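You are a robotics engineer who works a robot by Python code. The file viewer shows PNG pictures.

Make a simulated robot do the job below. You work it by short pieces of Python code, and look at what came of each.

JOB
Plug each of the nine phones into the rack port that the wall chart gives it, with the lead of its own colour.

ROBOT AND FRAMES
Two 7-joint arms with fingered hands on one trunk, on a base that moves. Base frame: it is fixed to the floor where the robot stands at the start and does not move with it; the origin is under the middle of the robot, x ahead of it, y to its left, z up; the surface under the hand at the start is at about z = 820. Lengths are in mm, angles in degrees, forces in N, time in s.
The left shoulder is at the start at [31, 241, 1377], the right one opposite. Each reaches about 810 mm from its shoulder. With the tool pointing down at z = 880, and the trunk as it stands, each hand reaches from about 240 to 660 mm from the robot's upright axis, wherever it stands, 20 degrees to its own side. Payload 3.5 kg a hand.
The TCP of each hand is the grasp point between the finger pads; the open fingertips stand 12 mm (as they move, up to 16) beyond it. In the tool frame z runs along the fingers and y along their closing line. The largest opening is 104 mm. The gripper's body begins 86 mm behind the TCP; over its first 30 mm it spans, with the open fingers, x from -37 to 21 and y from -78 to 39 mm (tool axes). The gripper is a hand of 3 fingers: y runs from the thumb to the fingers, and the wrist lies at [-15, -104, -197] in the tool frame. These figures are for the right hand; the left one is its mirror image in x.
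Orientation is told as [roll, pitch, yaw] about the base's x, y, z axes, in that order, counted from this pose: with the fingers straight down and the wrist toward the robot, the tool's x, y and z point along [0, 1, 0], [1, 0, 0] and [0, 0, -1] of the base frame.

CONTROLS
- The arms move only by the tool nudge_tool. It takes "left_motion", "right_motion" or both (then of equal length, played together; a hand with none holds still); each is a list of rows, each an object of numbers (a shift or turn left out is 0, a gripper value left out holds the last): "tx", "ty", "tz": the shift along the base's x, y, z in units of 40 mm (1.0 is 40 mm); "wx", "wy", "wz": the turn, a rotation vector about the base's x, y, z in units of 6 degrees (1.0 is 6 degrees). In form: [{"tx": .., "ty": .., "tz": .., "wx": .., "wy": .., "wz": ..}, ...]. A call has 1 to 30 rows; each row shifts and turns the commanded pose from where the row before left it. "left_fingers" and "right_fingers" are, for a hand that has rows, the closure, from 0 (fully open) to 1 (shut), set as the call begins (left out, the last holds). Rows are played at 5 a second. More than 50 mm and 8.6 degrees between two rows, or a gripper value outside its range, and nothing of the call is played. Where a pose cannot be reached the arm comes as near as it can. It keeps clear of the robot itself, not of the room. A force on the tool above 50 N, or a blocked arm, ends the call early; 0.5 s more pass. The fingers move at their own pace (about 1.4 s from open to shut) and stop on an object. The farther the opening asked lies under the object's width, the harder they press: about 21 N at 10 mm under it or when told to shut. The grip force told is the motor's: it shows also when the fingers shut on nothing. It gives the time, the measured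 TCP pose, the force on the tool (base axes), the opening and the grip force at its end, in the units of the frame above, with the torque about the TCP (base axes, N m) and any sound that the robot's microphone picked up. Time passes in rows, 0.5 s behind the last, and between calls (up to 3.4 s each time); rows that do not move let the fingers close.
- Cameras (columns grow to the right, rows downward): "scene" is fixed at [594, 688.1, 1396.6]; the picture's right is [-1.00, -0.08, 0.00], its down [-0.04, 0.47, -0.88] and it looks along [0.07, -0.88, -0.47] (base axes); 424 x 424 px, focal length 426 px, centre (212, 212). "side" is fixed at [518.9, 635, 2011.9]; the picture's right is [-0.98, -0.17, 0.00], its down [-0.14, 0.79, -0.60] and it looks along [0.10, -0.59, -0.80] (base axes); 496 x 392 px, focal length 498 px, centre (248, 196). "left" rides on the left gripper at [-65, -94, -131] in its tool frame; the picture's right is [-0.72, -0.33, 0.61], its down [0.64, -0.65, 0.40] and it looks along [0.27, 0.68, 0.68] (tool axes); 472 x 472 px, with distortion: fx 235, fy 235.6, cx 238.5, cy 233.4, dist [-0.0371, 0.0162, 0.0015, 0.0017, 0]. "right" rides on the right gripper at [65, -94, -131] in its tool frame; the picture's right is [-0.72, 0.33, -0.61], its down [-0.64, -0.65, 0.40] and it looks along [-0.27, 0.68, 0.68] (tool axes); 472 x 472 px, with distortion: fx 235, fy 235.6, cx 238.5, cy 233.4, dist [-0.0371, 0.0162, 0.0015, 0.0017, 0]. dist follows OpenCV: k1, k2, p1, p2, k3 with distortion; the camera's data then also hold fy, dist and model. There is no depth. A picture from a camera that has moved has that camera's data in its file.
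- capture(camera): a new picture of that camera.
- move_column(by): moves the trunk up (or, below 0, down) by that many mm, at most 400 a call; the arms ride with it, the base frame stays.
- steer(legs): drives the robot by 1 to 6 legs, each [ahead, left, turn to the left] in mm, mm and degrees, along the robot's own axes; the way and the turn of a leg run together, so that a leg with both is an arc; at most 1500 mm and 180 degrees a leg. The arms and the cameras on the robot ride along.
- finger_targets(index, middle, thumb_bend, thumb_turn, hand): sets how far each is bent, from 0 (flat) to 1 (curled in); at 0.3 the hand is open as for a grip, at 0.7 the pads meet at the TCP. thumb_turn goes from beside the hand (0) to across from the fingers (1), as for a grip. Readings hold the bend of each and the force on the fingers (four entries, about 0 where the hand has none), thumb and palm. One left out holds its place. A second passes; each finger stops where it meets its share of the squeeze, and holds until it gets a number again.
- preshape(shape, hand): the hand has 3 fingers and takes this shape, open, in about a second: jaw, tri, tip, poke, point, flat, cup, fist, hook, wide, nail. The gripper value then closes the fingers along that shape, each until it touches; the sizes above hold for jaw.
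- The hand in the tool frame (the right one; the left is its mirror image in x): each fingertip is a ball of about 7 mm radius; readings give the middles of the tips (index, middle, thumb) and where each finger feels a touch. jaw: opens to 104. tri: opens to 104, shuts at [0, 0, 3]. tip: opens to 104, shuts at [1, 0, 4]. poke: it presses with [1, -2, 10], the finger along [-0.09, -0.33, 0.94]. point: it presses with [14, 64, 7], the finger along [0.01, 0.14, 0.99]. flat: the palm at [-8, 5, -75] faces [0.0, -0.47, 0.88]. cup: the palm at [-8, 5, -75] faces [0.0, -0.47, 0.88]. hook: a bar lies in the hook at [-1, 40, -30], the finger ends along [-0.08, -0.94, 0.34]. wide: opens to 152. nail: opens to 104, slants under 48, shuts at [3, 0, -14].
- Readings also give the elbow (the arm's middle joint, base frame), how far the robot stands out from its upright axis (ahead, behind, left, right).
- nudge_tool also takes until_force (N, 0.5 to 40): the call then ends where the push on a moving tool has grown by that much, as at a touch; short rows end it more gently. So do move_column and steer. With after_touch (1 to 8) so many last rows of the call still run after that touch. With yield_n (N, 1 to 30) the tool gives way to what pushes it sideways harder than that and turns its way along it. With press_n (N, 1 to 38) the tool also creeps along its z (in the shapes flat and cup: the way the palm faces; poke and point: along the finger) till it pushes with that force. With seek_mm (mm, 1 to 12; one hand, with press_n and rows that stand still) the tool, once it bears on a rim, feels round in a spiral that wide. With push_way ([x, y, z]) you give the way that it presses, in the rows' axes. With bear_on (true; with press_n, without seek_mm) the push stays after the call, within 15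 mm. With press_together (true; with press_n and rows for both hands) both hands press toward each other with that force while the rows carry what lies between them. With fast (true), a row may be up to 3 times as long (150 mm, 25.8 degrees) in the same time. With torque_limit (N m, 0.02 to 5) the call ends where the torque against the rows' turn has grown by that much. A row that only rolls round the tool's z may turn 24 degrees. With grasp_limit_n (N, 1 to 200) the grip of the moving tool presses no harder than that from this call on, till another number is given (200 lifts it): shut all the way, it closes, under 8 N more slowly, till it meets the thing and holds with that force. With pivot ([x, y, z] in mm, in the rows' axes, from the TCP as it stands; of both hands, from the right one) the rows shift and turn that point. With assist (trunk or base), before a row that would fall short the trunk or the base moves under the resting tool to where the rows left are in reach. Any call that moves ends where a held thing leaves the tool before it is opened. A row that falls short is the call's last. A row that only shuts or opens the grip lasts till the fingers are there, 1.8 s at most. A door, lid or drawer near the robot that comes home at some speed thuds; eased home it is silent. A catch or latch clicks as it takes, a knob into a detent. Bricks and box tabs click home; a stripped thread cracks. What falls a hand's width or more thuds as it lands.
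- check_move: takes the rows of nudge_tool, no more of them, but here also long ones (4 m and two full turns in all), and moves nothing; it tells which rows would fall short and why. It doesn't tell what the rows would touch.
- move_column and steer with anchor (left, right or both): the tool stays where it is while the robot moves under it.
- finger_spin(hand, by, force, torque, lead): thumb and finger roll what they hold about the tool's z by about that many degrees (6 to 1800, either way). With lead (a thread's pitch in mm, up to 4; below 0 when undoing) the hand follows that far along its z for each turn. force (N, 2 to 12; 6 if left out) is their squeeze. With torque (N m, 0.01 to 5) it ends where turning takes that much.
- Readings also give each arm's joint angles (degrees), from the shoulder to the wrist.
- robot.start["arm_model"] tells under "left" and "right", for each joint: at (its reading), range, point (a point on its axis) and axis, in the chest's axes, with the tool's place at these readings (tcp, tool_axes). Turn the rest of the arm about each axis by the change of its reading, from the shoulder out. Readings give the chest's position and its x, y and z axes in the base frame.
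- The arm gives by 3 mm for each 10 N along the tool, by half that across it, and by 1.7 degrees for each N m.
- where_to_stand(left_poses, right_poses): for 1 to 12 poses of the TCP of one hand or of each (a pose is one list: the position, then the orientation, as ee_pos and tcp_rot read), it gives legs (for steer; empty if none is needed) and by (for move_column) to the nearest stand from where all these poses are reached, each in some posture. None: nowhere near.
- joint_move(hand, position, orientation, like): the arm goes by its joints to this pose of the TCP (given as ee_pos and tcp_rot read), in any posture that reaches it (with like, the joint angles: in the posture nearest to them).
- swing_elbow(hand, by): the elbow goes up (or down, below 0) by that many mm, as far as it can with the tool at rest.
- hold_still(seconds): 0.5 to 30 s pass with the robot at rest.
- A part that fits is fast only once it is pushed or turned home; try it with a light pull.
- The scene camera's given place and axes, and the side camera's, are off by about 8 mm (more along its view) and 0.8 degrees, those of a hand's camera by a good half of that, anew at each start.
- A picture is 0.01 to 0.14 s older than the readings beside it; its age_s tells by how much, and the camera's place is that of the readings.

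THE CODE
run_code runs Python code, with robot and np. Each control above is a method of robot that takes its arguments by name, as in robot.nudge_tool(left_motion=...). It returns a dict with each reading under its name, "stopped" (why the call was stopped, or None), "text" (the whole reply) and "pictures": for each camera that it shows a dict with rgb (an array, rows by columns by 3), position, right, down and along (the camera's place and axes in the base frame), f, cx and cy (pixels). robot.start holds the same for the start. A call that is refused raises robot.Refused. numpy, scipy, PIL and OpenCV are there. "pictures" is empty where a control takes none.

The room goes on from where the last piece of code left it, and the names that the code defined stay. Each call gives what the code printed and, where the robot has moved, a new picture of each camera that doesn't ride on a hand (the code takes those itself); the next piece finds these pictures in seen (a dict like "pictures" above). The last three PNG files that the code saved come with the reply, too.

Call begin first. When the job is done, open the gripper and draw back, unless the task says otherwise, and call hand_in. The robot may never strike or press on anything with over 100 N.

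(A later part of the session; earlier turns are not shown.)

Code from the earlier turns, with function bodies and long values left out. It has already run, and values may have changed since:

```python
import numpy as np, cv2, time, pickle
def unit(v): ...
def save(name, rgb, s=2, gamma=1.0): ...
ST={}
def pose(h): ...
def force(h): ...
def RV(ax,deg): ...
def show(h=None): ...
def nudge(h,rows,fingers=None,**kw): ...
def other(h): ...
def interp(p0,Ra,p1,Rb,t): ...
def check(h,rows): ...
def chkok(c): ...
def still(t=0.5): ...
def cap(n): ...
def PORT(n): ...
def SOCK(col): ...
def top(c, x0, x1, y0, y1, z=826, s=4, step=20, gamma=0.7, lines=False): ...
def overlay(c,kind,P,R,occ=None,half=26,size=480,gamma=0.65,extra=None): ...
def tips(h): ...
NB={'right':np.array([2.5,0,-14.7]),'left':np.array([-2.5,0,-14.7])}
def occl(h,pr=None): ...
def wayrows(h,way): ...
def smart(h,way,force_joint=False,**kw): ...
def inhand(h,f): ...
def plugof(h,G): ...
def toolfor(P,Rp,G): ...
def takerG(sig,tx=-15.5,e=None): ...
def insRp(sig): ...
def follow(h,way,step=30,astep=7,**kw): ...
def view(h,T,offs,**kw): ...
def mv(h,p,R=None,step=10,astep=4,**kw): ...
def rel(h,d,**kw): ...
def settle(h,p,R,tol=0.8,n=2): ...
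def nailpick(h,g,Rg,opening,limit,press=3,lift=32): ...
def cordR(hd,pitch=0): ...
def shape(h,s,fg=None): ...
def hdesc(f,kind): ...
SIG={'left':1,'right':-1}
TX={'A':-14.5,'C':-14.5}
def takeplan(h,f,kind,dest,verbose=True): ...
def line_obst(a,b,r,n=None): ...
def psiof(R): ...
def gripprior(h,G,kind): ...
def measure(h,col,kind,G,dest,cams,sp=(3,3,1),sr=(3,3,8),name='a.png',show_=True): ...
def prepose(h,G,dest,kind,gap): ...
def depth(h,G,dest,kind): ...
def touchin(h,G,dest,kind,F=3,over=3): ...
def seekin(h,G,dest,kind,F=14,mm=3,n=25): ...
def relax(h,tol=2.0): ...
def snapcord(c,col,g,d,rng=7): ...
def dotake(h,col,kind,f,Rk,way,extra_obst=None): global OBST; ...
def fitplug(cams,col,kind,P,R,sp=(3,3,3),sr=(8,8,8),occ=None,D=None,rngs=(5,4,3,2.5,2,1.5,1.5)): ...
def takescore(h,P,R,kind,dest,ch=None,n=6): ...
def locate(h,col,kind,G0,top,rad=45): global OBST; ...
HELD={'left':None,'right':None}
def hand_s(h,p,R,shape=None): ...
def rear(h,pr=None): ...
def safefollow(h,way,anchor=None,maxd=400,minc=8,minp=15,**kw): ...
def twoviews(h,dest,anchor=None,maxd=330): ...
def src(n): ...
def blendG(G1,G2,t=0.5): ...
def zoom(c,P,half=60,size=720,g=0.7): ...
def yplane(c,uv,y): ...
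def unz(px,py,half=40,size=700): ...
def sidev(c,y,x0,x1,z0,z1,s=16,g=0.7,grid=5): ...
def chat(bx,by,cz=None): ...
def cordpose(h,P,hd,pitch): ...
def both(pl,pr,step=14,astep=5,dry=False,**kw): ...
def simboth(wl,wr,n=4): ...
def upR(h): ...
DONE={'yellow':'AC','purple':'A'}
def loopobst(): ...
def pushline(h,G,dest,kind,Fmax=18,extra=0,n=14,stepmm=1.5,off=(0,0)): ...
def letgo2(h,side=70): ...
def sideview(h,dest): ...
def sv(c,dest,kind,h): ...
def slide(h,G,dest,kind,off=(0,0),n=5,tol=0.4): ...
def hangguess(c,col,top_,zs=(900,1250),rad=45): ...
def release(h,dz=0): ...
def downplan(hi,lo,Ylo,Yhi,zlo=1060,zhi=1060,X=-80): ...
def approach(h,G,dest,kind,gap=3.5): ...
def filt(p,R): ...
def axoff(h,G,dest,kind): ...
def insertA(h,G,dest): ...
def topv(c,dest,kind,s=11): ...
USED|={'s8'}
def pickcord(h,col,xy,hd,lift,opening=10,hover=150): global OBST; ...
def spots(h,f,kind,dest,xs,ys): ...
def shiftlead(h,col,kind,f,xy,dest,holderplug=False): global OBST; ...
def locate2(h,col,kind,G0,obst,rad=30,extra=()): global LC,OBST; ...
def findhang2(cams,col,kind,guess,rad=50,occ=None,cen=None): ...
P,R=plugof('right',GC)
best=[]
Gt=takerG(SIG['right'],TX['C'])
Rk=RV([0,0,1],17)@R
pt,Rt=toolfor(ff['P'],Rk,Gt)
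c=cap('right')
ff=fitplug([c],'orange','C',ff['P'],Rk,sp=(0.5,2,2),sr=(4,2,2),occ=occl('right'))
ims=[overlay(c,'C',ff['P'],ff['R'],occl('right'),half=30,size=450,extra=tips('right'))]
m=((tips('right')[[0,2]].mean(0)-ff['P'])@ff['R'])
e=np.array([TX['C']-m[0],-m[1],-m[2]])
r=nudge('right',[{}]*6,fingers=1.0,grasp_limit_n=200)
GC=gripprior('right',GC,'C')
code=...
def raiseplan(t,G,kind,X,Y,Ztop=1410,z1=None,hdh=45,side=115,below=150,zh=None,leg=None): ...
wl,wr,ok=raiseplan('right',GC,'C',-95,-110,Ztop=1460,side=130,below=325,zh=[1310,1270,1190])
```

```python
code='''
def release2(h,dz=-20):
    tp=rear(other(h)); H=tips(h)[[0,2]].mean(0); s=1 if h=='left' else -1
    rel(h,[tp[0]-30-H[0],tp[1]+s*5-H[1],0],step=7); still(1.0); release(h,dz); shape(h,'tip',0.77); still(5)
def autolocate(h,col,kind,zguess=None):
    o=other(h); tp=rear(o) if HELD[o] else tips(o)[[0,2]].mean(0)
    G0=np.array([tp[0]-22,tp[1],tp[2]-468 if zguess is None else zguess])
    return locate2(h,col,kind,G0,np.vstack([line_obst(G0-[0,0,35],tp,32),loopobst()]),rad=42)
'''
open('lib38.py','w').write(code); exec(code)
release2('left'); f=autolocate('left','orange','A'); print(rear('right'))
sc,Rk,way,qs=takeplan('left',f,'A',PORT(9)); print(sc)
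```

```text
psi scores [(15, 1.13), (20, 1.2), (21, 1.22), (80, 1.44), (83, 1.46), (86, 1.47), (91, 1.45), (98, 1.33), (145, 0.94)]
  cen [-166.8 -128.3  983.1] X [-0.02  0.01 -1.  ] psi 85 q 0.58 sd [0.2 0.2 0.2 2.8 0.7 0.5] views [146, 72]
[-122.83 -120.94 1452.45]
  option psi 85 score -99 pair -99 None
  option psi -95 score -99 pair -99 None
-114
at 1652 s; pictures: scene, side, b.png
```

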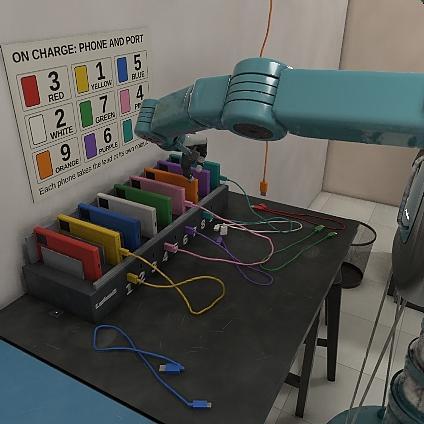

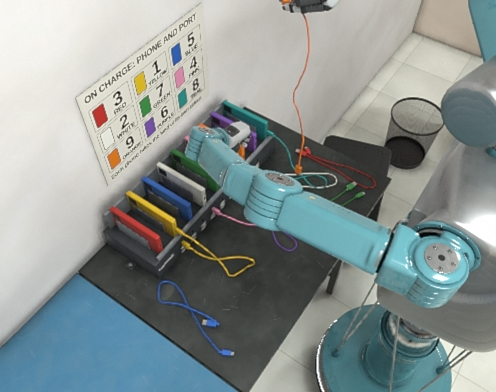

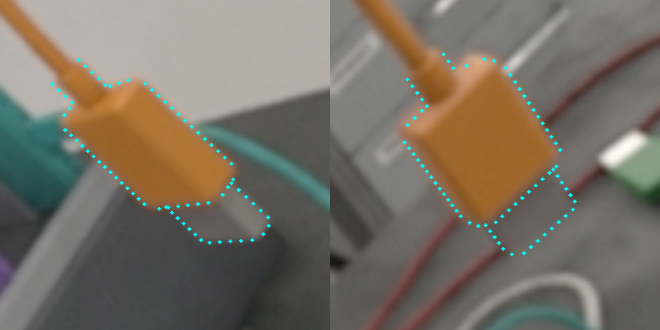

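```python
spots('left',f,'A',PORT(9),(-200,-232),(-100,-40))
f,sc,Rk,way,qs=shiftlead('left','orange','A',f,(-228,-50),PORT(9)); print(sc)
if sc>5: GA=dotake('left','orange','A',f,Rk,way,extra_obst=loopobst()); print(GA); show()
```

```text
-200 [(-100, -4, -95), (-40, 10, -95)]
-232 [(-100, 17, -95), (-40, 15, -95)]
  psi scores [(26, 1.06), (51, 1.38), (56, 1.43), (61, 1.45), (85, 1.47), (90, 1.49), (107, 1.4), (121, 1.34), (126, 1.3)]
  cen [-220.4  -57.2  984.5] X [ 0.01 -0.02 -1.  ] psi 88 q 0.65 sd [0.3 0.1 0.5 4.1 1.8 0.5] views [98, 71]
  option psi 88 score -99 pair -99 None
  option psi -92 score 23 pair 282 [ 70.  20. -72.  68. 118. -88. -36.]
22.939662280872994
 refit cen [-220.4  -57.5  984.4] X [ 0.   -0.02 -1.  ] psi -97 q 0.51 sd [1.  0.6 0.7 3.4 1.3 1.2] moved [-0.1 -0.3 -0.1]
 take: tips in plug [[-14.5, 0.7, 16.1], [-14.6, 0.7, -22.0]] q 0.67
 shut: w 5.0 gf 21.0 touch [[-1.1, 3.9, 3.5], None, [-0.4, -3.7, 3.1]] [[-0.9, 7.5, 2.9], [8.7, -2.4, -59.7], [-0.1, -8.6, 3.1]]
(array([ 9.28, -0.55, 14.85]), array([[ 0.66,  0.76,  0.  ],
       [ 0.  ,  0.  ,  1.  ],
       [ 0.76, -0.66,  0.  ]]))
left p [-218.2  -57.3  989.8] y [-0.12 -0.99  0.02] z [-0.64  0.06 -0.77] F [ 0.4  0.5 -0.4] w 5.0 gf 21.0 q [  96.   14. -122.   63.  -17.   75.  119.]
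right p [-172.2  -35.5 1459.3] y [-0.33  0.94  0.01] z [ 0.84  0.3  -0.44] F [-0.2  0.1  0.9] w 2.4 gf 21.6 q [148.  26. -96.  98. 115. -35. -47.]
at 1679 s; pictures: scene, side, b.png, a.png
```

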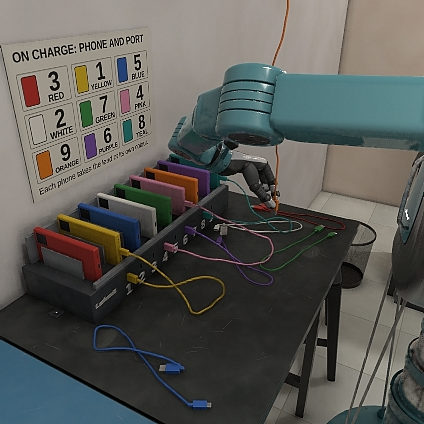

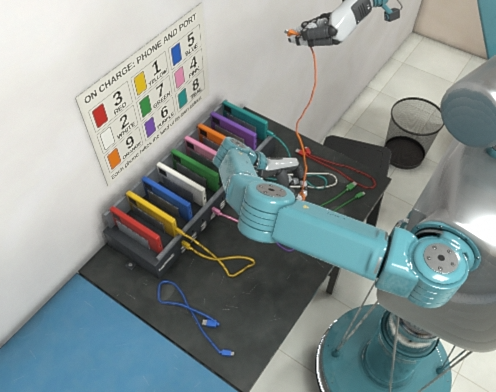

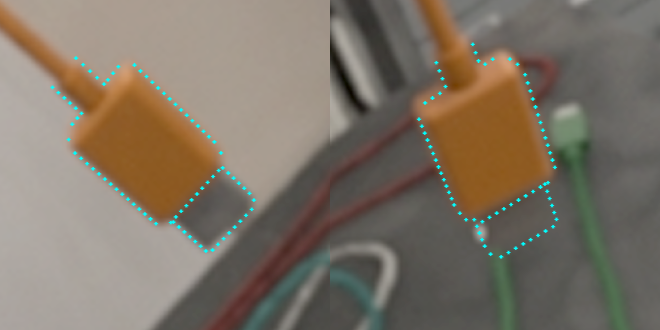

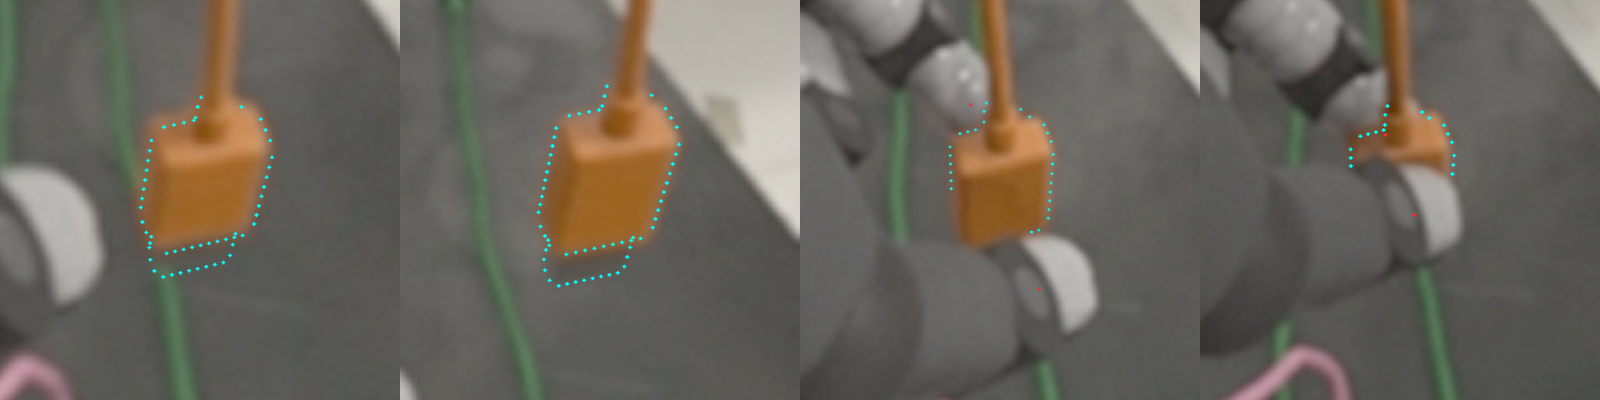

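```python
HELD['left']=(GA,'A'); dest=PORT(9); OBST=np.zeros((0,4))
wl,wr,ok=downplan('right','left',-170,-335,zlo=1050,zhi=1090); print(ok)
if ok:
    for a,b in zip(wl,wr): both(a,b,step=14,astep=5)
    Ri=insRp(SIG['left'])
    way=[toolfor(dest+[-65,0,110],Ri,GA),toolfor(dest+[-55,0,45],Ri,GA),prepose('left',GA,dest,'A',14)]
    safefollow('left',way,minc=3,step=10); print(settle('left',*way[-1]))
    OBST=loopobst()
    cams=twoviews('right',dest,anchor=rear('left')); print(len(cams))
    f,cs=measure('left','orange','A',GA,dest,cams)
```

```text
scores 13 22 pair [232, 235, 226, 220, 206, 196, 195, 201, 211, 163, 125, 97, 80] tether [451, 402, 357, 319, 289, 273, 261, 254, 253, 227, 205, 186, 170]
True
[-0.4 -0.7  0.3]
2
  register n 3 med 0.16 shift [-0.1  0.   0. ] [-0.01  0.   -0.  ]
  register n 2 med 0.12 shift [0.3 1.4 0.8] [-0.03 -0.13  0.04]
  cen [ -41.7 -178.6  866.8] head 0.8 pitch -0.5 roll 90.6 q 0.62 sd [0.5 0.6 0.4 2.5 1.7 3. ] tip-dest [-14.5  -0.1  -1.2] balls [[-15.9, 1.4, 8.7], [-15.8, 2.6, -8.7]]
at 1704 s; pictures: scene, side, a.png
```

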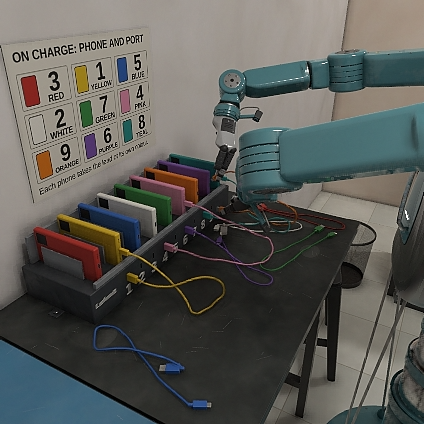

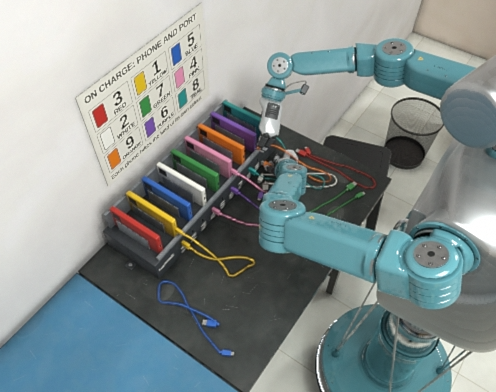

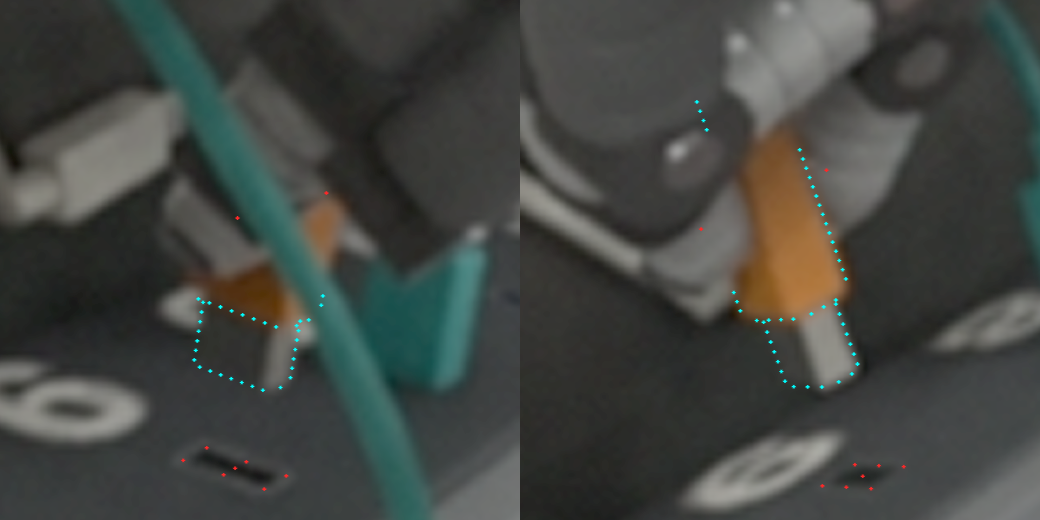

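```python
GA=inhand('left',f); HELD['left']=(GA,'A')
print(insertA('left',GA,dest))
save('a.png',zoom(cap('right'),dest,50,500),1)
```

```text
at [-3.1 -0.3  0.5]
 touch: [2.5 0.4 0.2] [-1.6 -0.3  0.4] free 
 seek: [ 8.2 -0.8  1.4] [-4.8  0.2  1.2] heard None | None | {}
    [8.4, -1.0, 0.4] [-6.7, 1.0, 1.7] 
    [8.7, -1.2, 0.2] [-9.0, 2.3, 2.3] 
    [7.9, -0.0, 0.5] [-12.1, 1.7, 2.3] 
    [9.9, -2.0, -0.4] [-14.7, 2.2, 2.6] 
    [10.2, -1.8, -0.4] [-15.2, 2.6, 2.2] 
    [12.9, -0.2, -0.7] [-11.8, 1.0, 0.6] snap
True
at 1732 s; pictures: scene, side, a.png
```

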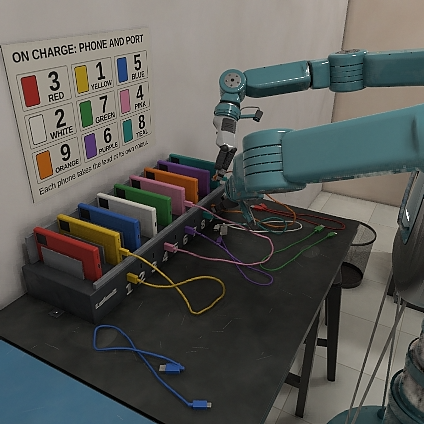

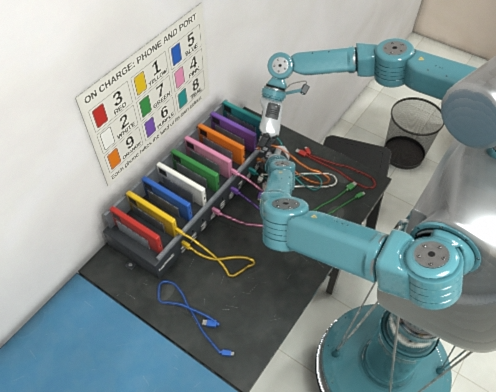

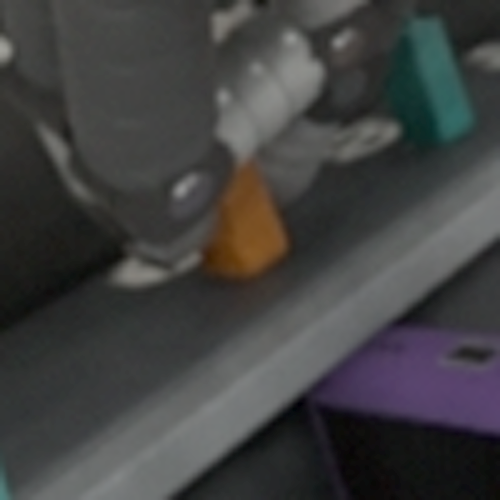

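```python
print(relax('left')); OBST=np.zeros((0,4)); print(pose('right')[0])
Ri=insRp(SIG['right'])
way=[(pose('right')[0]+[-10,-50,50],pose('right')[1]),toolfor(np.array([-75,-300,1070.]),Ri,GC)]
safefollow('right',way,minp=8)
nudge('left',[{}]*3,fingers=0.82); r=rel('left',[-12,0,40],step=8,until_force=4); r=rel('left',[-20,10,90],step=12,until_force=4); rel('left',[-10,170,40],step=20); HELD['left']=None
USED|={'p8','d8'}; DONE['orange']='A'
still(0.5); save('b.png',np.hstack([cap('left')['rgb'],cap('right')['rgb']]),1.3)
dest=SOCK('orange'); anchor=PORT(9)+[-32,0,0]
way=[toolfor(np.array([-80,-130,1020.]),Ri,GC),toolfor(dest+[-55,0,25],Ri,GC),prepose('right',GC,dest,'C',12)]
r=safefollow('right',way,anchor=anchor,minc=3,step=10); print(settle('right',*way[2]))
OBST=loopobst()
cams=twoviews('left',dest); print(len(cams))
f,cs=measure('right','orange','C',GC,dest,cams,sp=(3,3,1),sr=(8,3,12))
```

```text
[-0.4 -1.8  0.4]
[ -41.05 -143.93  979.1 ]
[-0.8 -1.6 -0.2]
2
  register n 3 med 0.44 shift [ 0.4 -0.9  0.7] [0.01 0.12 0.04]
  register n 3 med 0.10 shift [-0.5  0.4 -0.8] [-0.01 -0.06  0.  ]
  cen [ -25.6 -121.5  931.3] head -2.7 pitch 3.7 roll -92.3 q 0.63 sd [0.4 0.6 0.5 5.5 2.1 3.6] tip-dest [-13.5  -0.2   2.5] balls [[-12.5, 2.7, 6.2], [-13.3, 1.5, -9.7]]
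at 1764 s; pictures: scene, side, b.png, a.png
```

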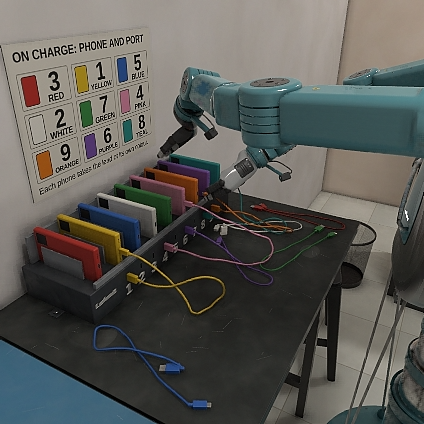

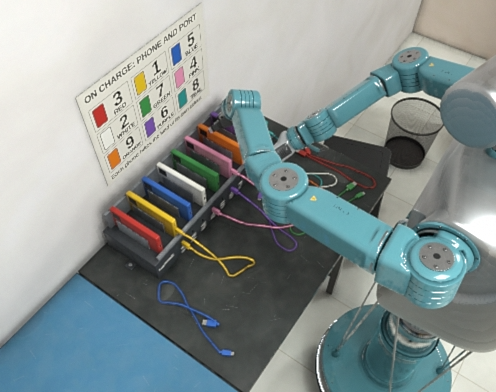

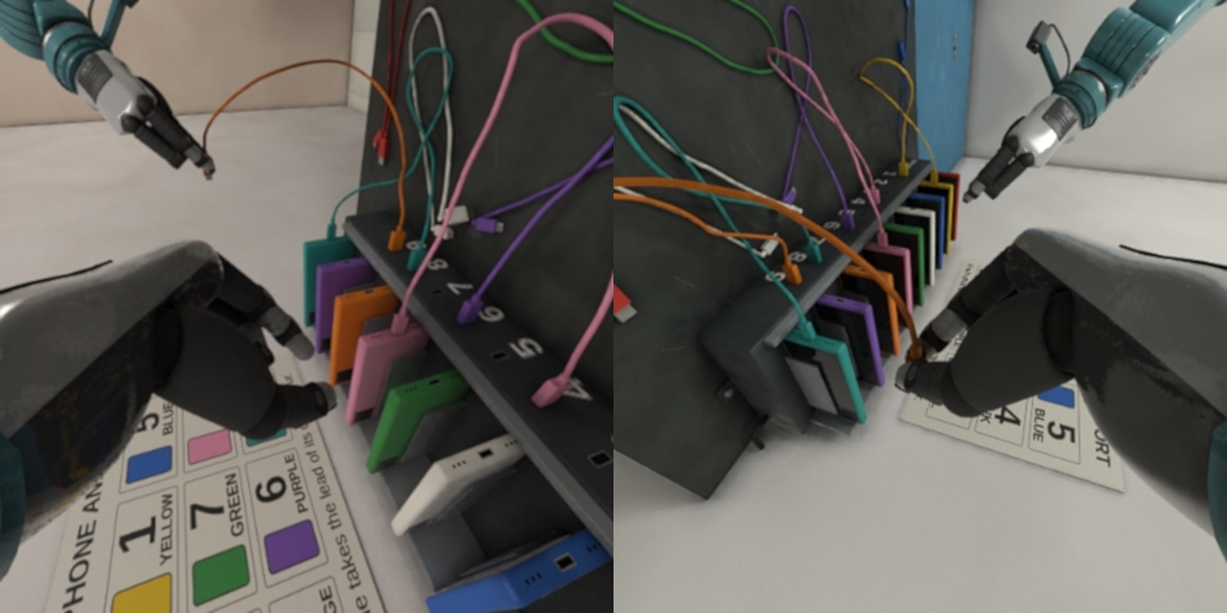

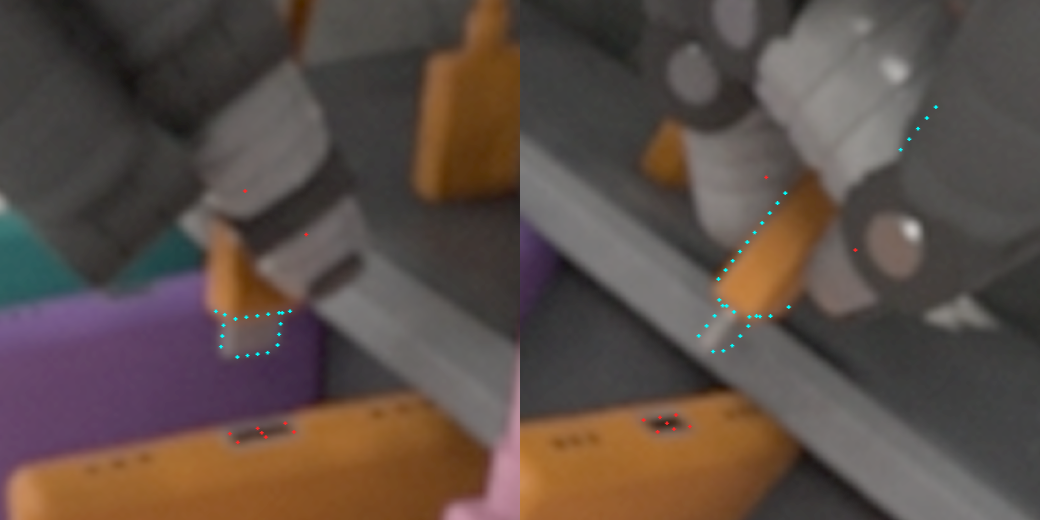

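```python
GC=inhand('right',f); HELD['right']=(GC,'C')
approach('right',GC,dest,'C',4)
c2=cap('left'); c1=sideview('left',dest); ims=[sv(c1,dest,'C','left'),topv(c2,dest,'C')]
touchin('right',GC,dest,'C',F=2.5,over=3.5)
snap=pushline('right',GC,dest,'C',Fmax=4.0,off=(0,0.3),n=3)
ims+=[sv(cap('left'),dest,'C','left')]; save('a.png',np.hstack(ims),1); print(tips('right').round(1))
```

```text
at [-4.3  1.   0.1]
 touch: [ 1.2  0.4 -0.1] [-0.3  0.5  0. ] stopped 
    [0.8, 1.6, 0.2] [-4.1, -0.8, 0.5] 
[[ -12.9 -114.3  927.4]
 [ -49.9 -126.3  977.1]
 [ -12.7 -131.5  928.6]]
at 1774 s; pictures: scene, side, a.png
```

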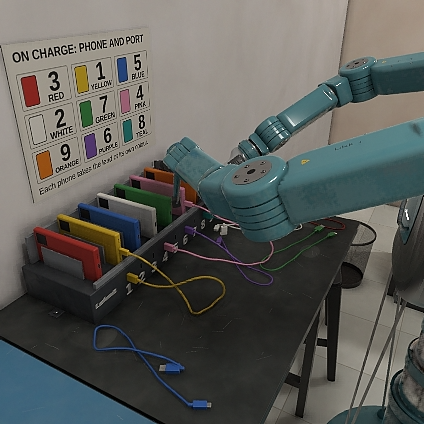

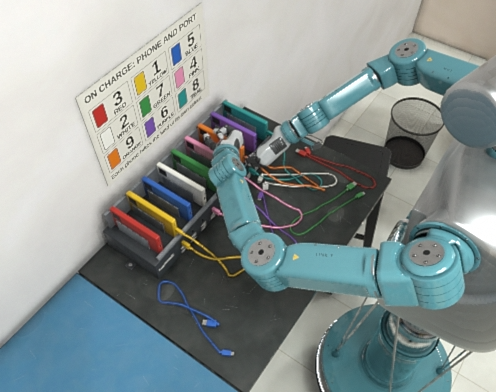

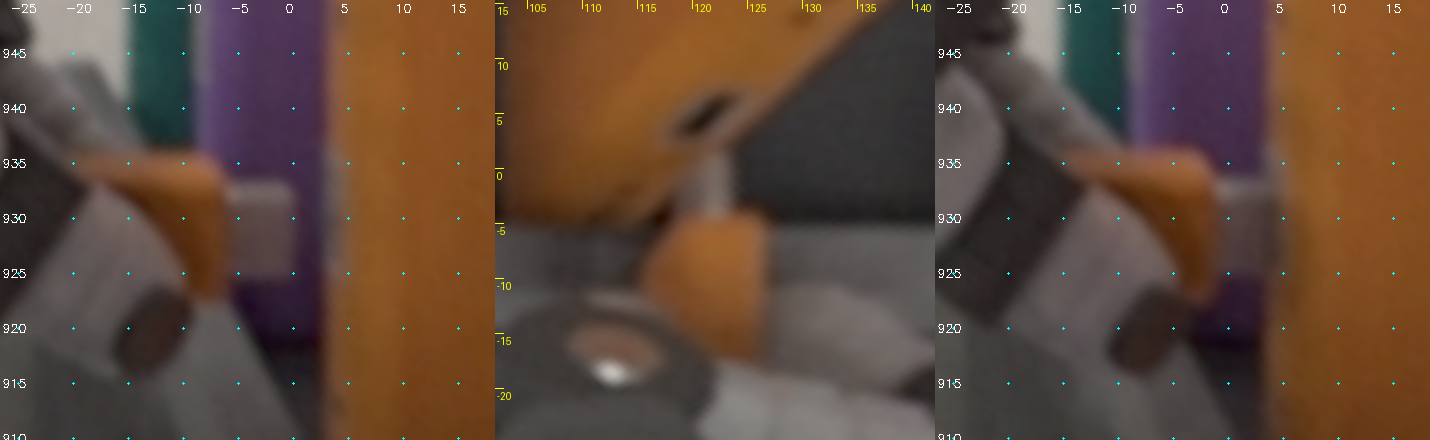

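```python
rel('right',[-2,-1.6,1.6],step=1); still(0.5); print(depth('right',GC,dest,'C'),force('right').round(1))
ims=[sv(cap('left'),dest,'C','left')]
snap=pushline('right',GC,dest,'C',Fmax=4.5,off=(0,1.7),n=4)
ims+=[sv(cap('left'),dest,'C','left')]; save('a.png',np.hstack(ims),1)
```

```text
[ 1.9 -1.5  2.1] [-1.2  1.3 -1.2]
    [3.1, -0.7, 2.1] [-5.4, 0.1, -1.4]
at 1776 s; pictures: scene, side, a.png
```

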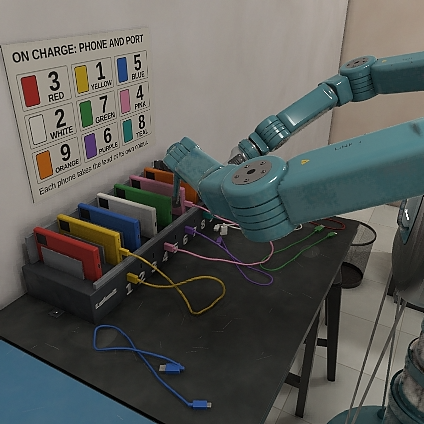

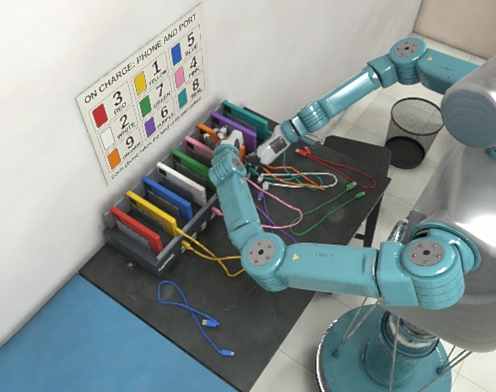

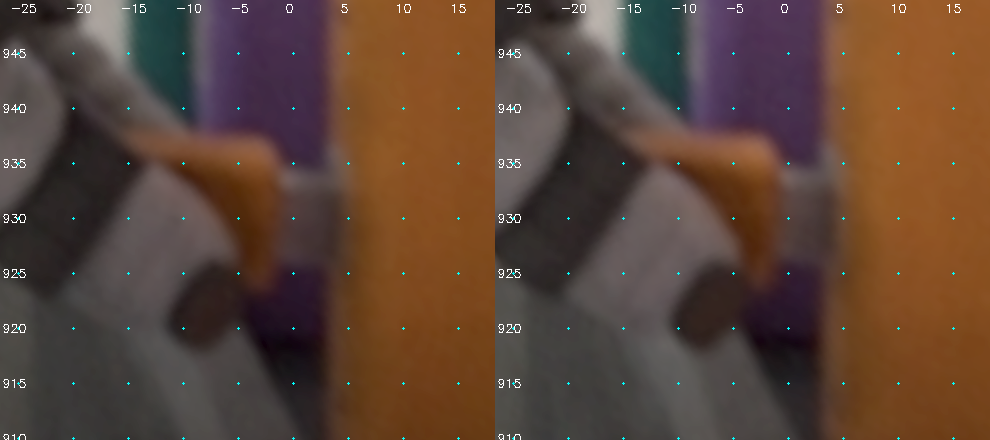

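```python
seekin('right',GC,dest,'C',F=7,mm=1.5); still(0.5)
ims=[sv(cap('left'),dest,'C','left')]; d=depth('right',GC,dest,'C')
rel('right',[0,(-0.5-d[1])*0.6,(1.5-d[2])*0.9],step=1); still(0.5); print(depth('right',GC,dest,'C'),force('right').round(1))
ims+=[sv(cap('left'),dest,'C','left')]; save('a.png',np.hstack(ims),1)
```

```text
seek: [ 2.9 -0.6  1.6] [-0.4  0.1 -1.3] heard None | None | {}
[ 2.9 -0.5  1.5] [-0.9 -0.4 -1.3]
at 1794 s; pictures: scene, side, a.png
```

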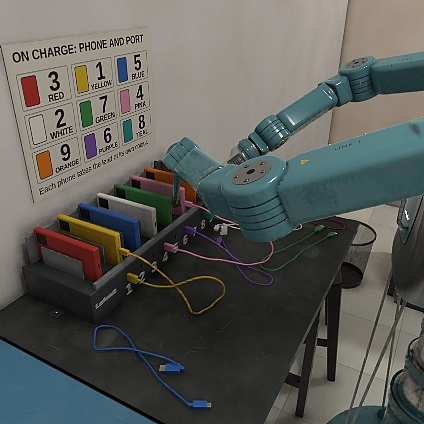

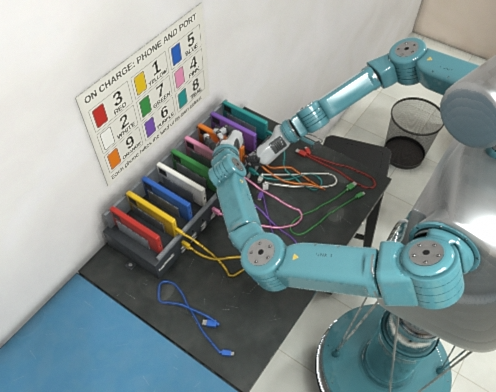

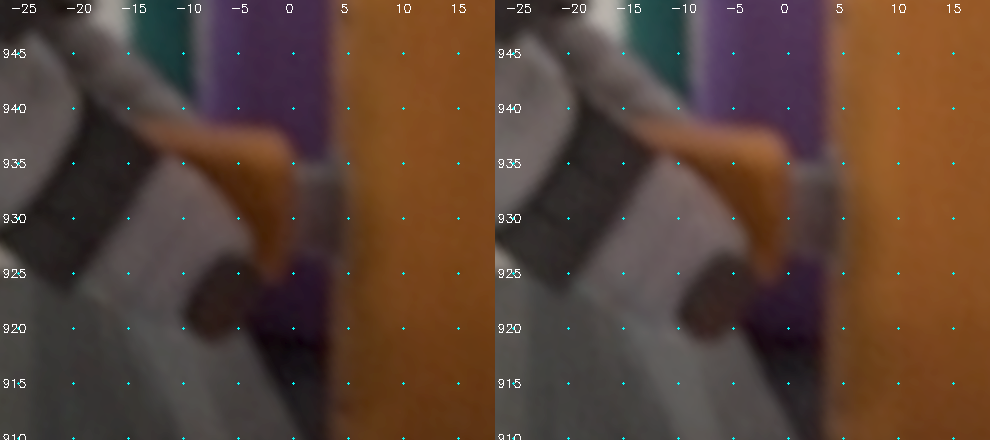

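```python
snap=pushline('right',GC,dest,'C',Fmax=16,off=(-0.5,1.0),n=10); print(snap)
save('a.png',sv(cap('left'),dest,'C','left'),1)
```

```text
[3.2, -0.3, 1.4] [-3.2, 0.1, -1.0] 
    [3.9, 0.6, 1.8] [-6.5, -0.3, -1.4] 
    [4.2, 0.8, 1.6] [-7.8, 0.6, -1.2] 
    [6.0, 0.8, 2.2] [-8.8, 0.0, -1.1] 
    [6.2, 0.3, 0.2] [-10.3, -0.5, -0.8] 
    [6.5, 0.1, 0.1] [-11.5, 1.7, -0.8] 
    [10.0, 1.3, 1.0] [-10.3, 2.1, -1.5] snap
True
at 1800 s; pictures: scene, side, a.png
```

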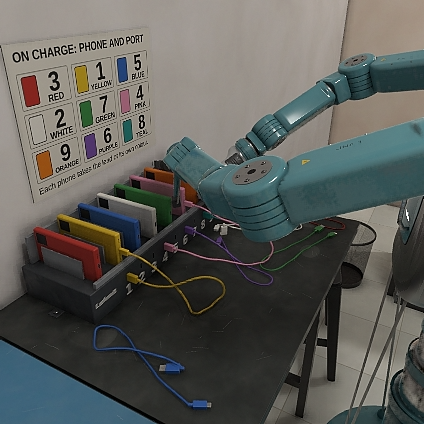

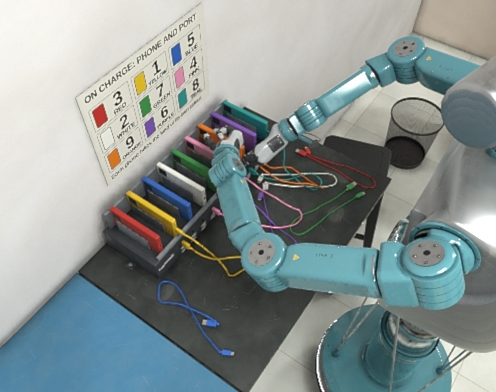

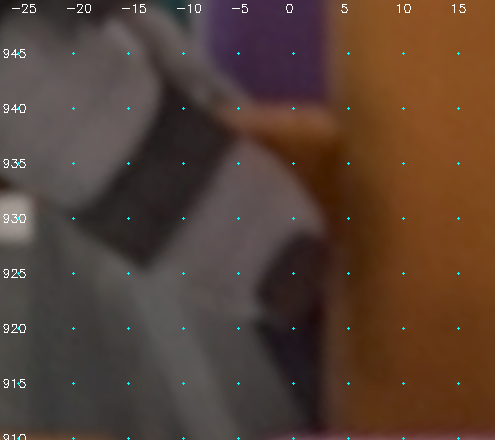

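```python
print(relax('right')); OBST=np.zeros((0,4))
rel('left',[-10,30,70],step=15); rel('left',[-100,150,20],step=25)
letgo2('right',60); USED|={'s6'}; DONE['orange']='AC'; OBST=loopobst()
T=np.array([-130,-80,830.])
cR=view('right',T,[(0,-10,270),(-20,-20,280),(-40,-30,290),(0,-50,300)],uvs=[(236,200),(280,160),(200,140),(236,120),(150,170)])
cL=view('left',T,[(-20,120,270),(-40,140,280),(-60,160,300)],uvs=[(236,200),(200,160),(280,140),(236,120),(150,170)])
save('a.png',np.hstack([top(c,-270,0,-220,60,z=822,s=2.8) for c in (cR,cL)]),1); show(); print(cR['position'],cL['position'])
```

```text
[-1.   2.4 -1.2]
left p [-151.7  -66.5 1046.4] y [-0.61 -0.41 -0.67] z [ 0.78 -0.44 -0.44] F [-0.1 -0.4  0.9] w 20.8 gf 0.0 q [  90.   41.  -93.  121. -108.   47.   83.]
right p [ -60.5 -103.   987.8] y [ 0.09  0.81 -0.58] z [ 0.32 -0.58 -0.75] F [ 0.3 -0.2 -0.5] w 20.8 gf 0.1 q [ 102.   -3. -116.   64.   91.  -62.  -27.]
[-171.39 -113.25 1122.08] [-189.45   87.02 1129.39]
at 1823 s; pictures: scene, side, a.png
```

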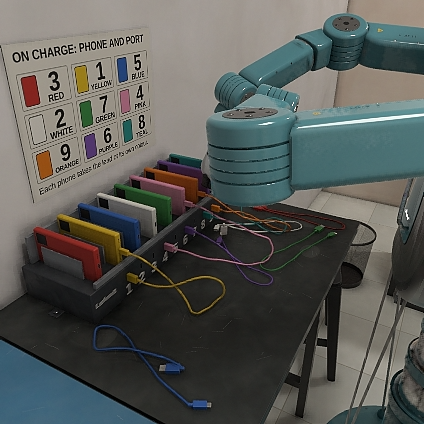

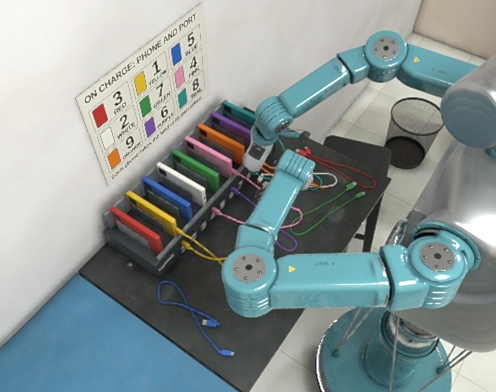

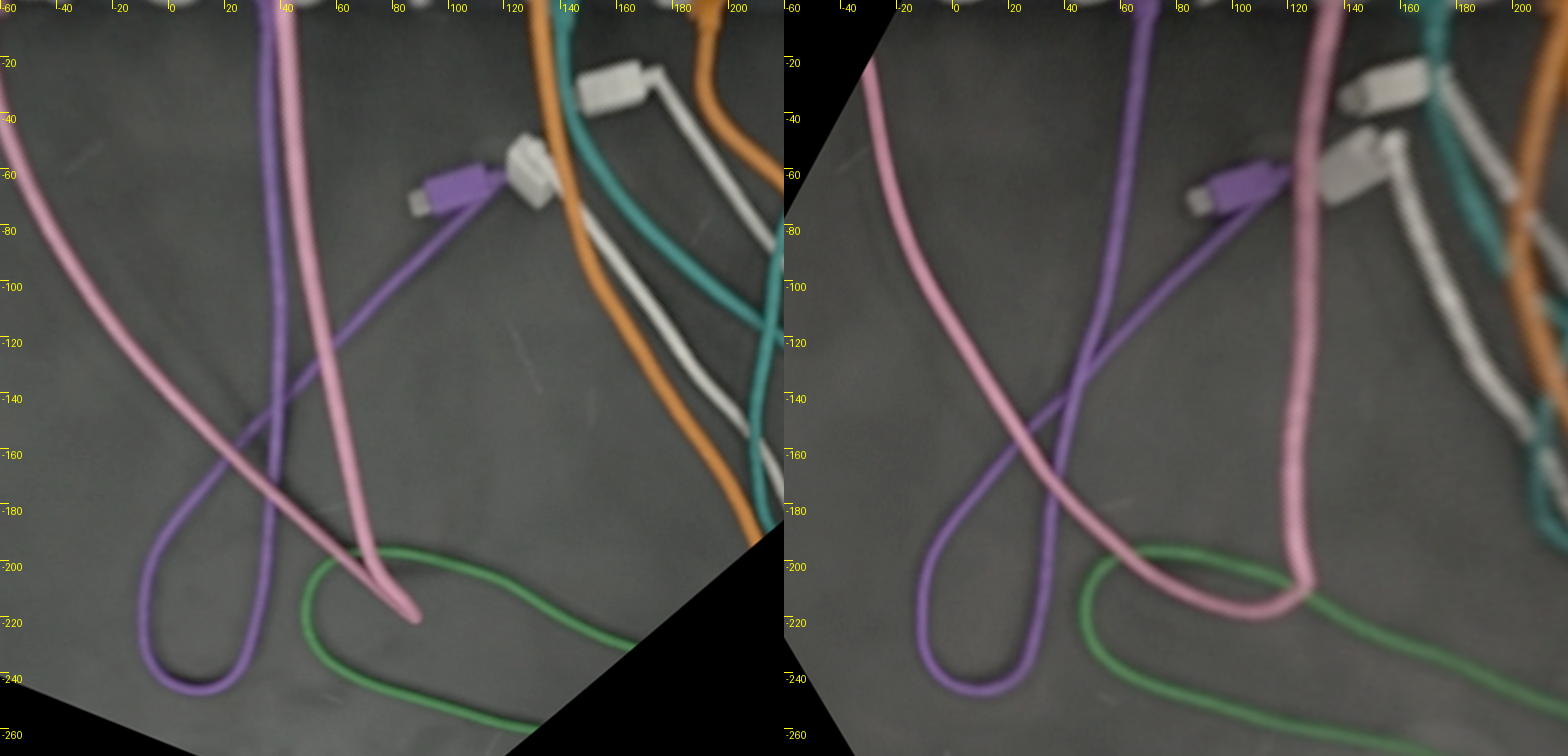

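```python
OBST=np.zeros((0,4)); rel('left',[0,200,50],step=25); rel('right',[-20,0,50],step=20)
h='right'; shape(h,'nail',1-10/103.5)
Rg=cordR(20); g=np.array([-96.5,-83,828.]); pg=g-Rg@NB[h]; off=np.array([-5,-14,0.])
lift=[cordpose(h,[-105,-100,900],20,0),cordpose(h,[-130,-105,1000],30,15),cordpose(h,[-150,-100,1110],55,45)]
smart(h,[(pg+off+[0,0,160],Rg),(pg+off+[0,0,35],Rg),(pg,Rg)]+lift)
mv(h,pg+off+[0,0,110],Rg,step=10); still(0.5); c0=cap(h)
r=mv(h,pg+off+[0,0,35],Rg,step=8,until_force=4); mv(h,pg+[0,0,30],Rg,step=5); still(0.5); c=cap(h)
g2=snapcord(c0,'purple',np.array([g[0],g[1],822.]),unit(np.array([-.69,.72,0]))); print(g2,force(h))
save('a.png',np.hstack([zoom(c0,g,110,700),zoom(c,g,110,700)]),1)
```

```text
snap -1.1 [-0.8 -0.7 -0.3]
[-97.27 -83.74 821.66] [0.1  0.26 0.3 ]
at 1840 s; pictures: scene, side, a.png
```

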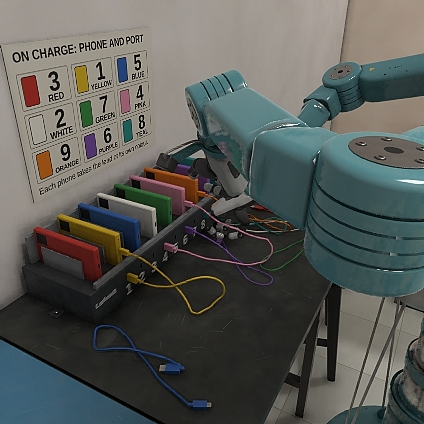

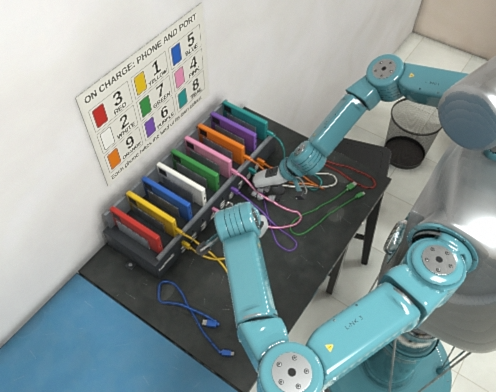

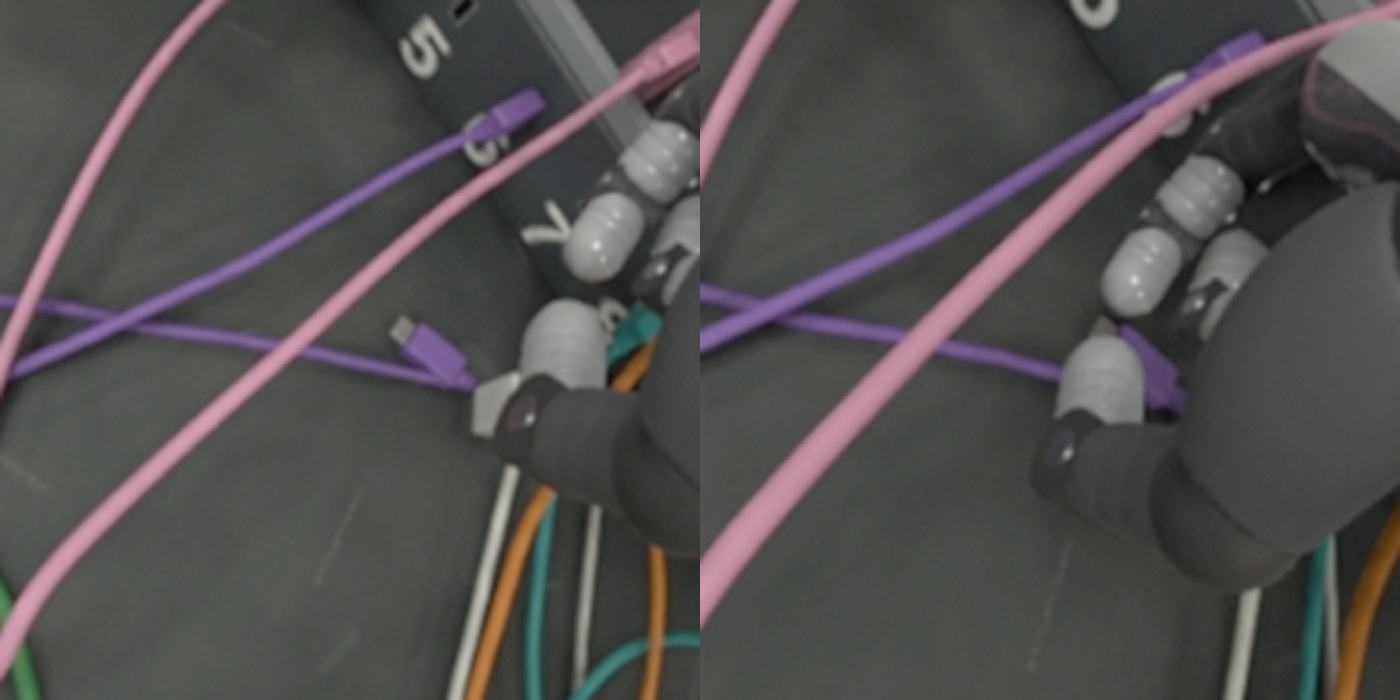

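```python
nailpick('right',g2,Rg,10,14,lift=20)
r=follow('right',lift[:2],step=6,astep=3,until_force=3); still(0.6)
save('a.png',np.hstack([cap('left')['rgb'],cap('right')['rgb']]),1.5); show()
```

```text
down: err [-0.1 -0.1 -0.4] tip z [827.4 828.1] F [ 0.2 -0.2  2.4] touch [[6.4, 15.4, -7.0], None, None] 
 shut: w 0.1 gf 13.9 tip z [827.6 827.9] touch [[6.7, 7.6, -6.2], None, None] 
 up: w 0.1 gf 13.9 touch None
left p [-153.4  132.9 1096.7] y [-0.61 -0.41 -0.67] z [ 0.78 -0.44 -0.44] F [ 0.4 -1.  -0.4] w 20.8 gf 0.0 q [ 97.  76. -89. 121. -71.  55.  38.]
right p [-125.6 -105.9  986. ] y [0.84 0.48 0.26] z [ 0.22  0.14 -0.97] F [-0.6  0.1  0.6] w 0.1 gf 13.6 q [  95.   29. -110.  116.   25.  -55.   86.]
at 1856 s; pictures: scene, side, a.png
```

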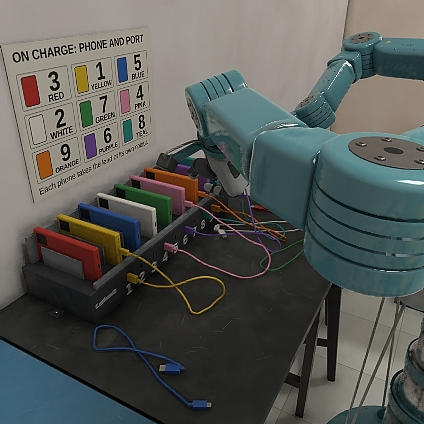

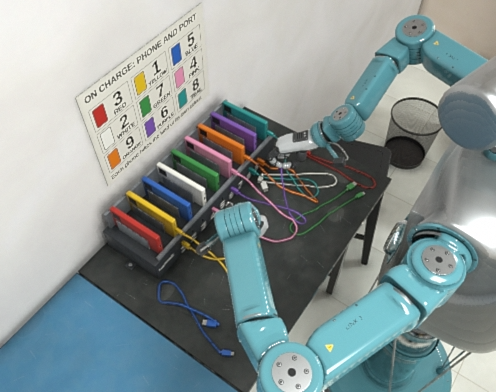

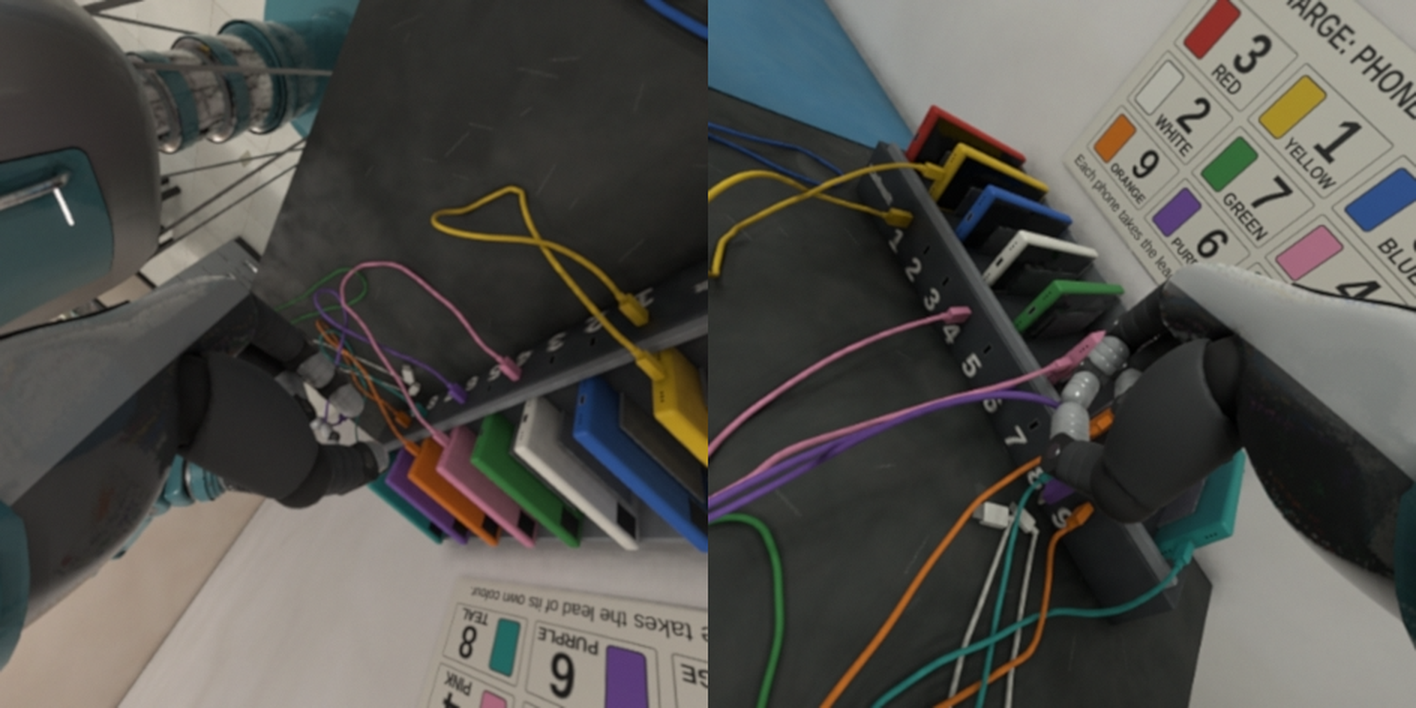

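```python
w=[cordpose('right',[-150,-125,1075],70,45)]
print(check('right',wayrows('right',w))['text'][:30])
r=follow('right',w,step=6,astep=3,until_force=3); still(2)
H=tips('right')[[0,2]].mean(0); print(H)
OBST=np.vstack([line_obst(H-[0,0,90],H,40),loopobst()])
c1=view('left',H-[-15,0,45],[(0,200,40),(-30,210,60),(30,200,80)]); save('a.png',np.hstack([c1['rgb'],cap('right')['rgb']]),1.7)
```

```text
every row is in reach
right fi
[-148.81 -124.45 1073.04]
at 1865 s; pictures: scene, side, a.png
```

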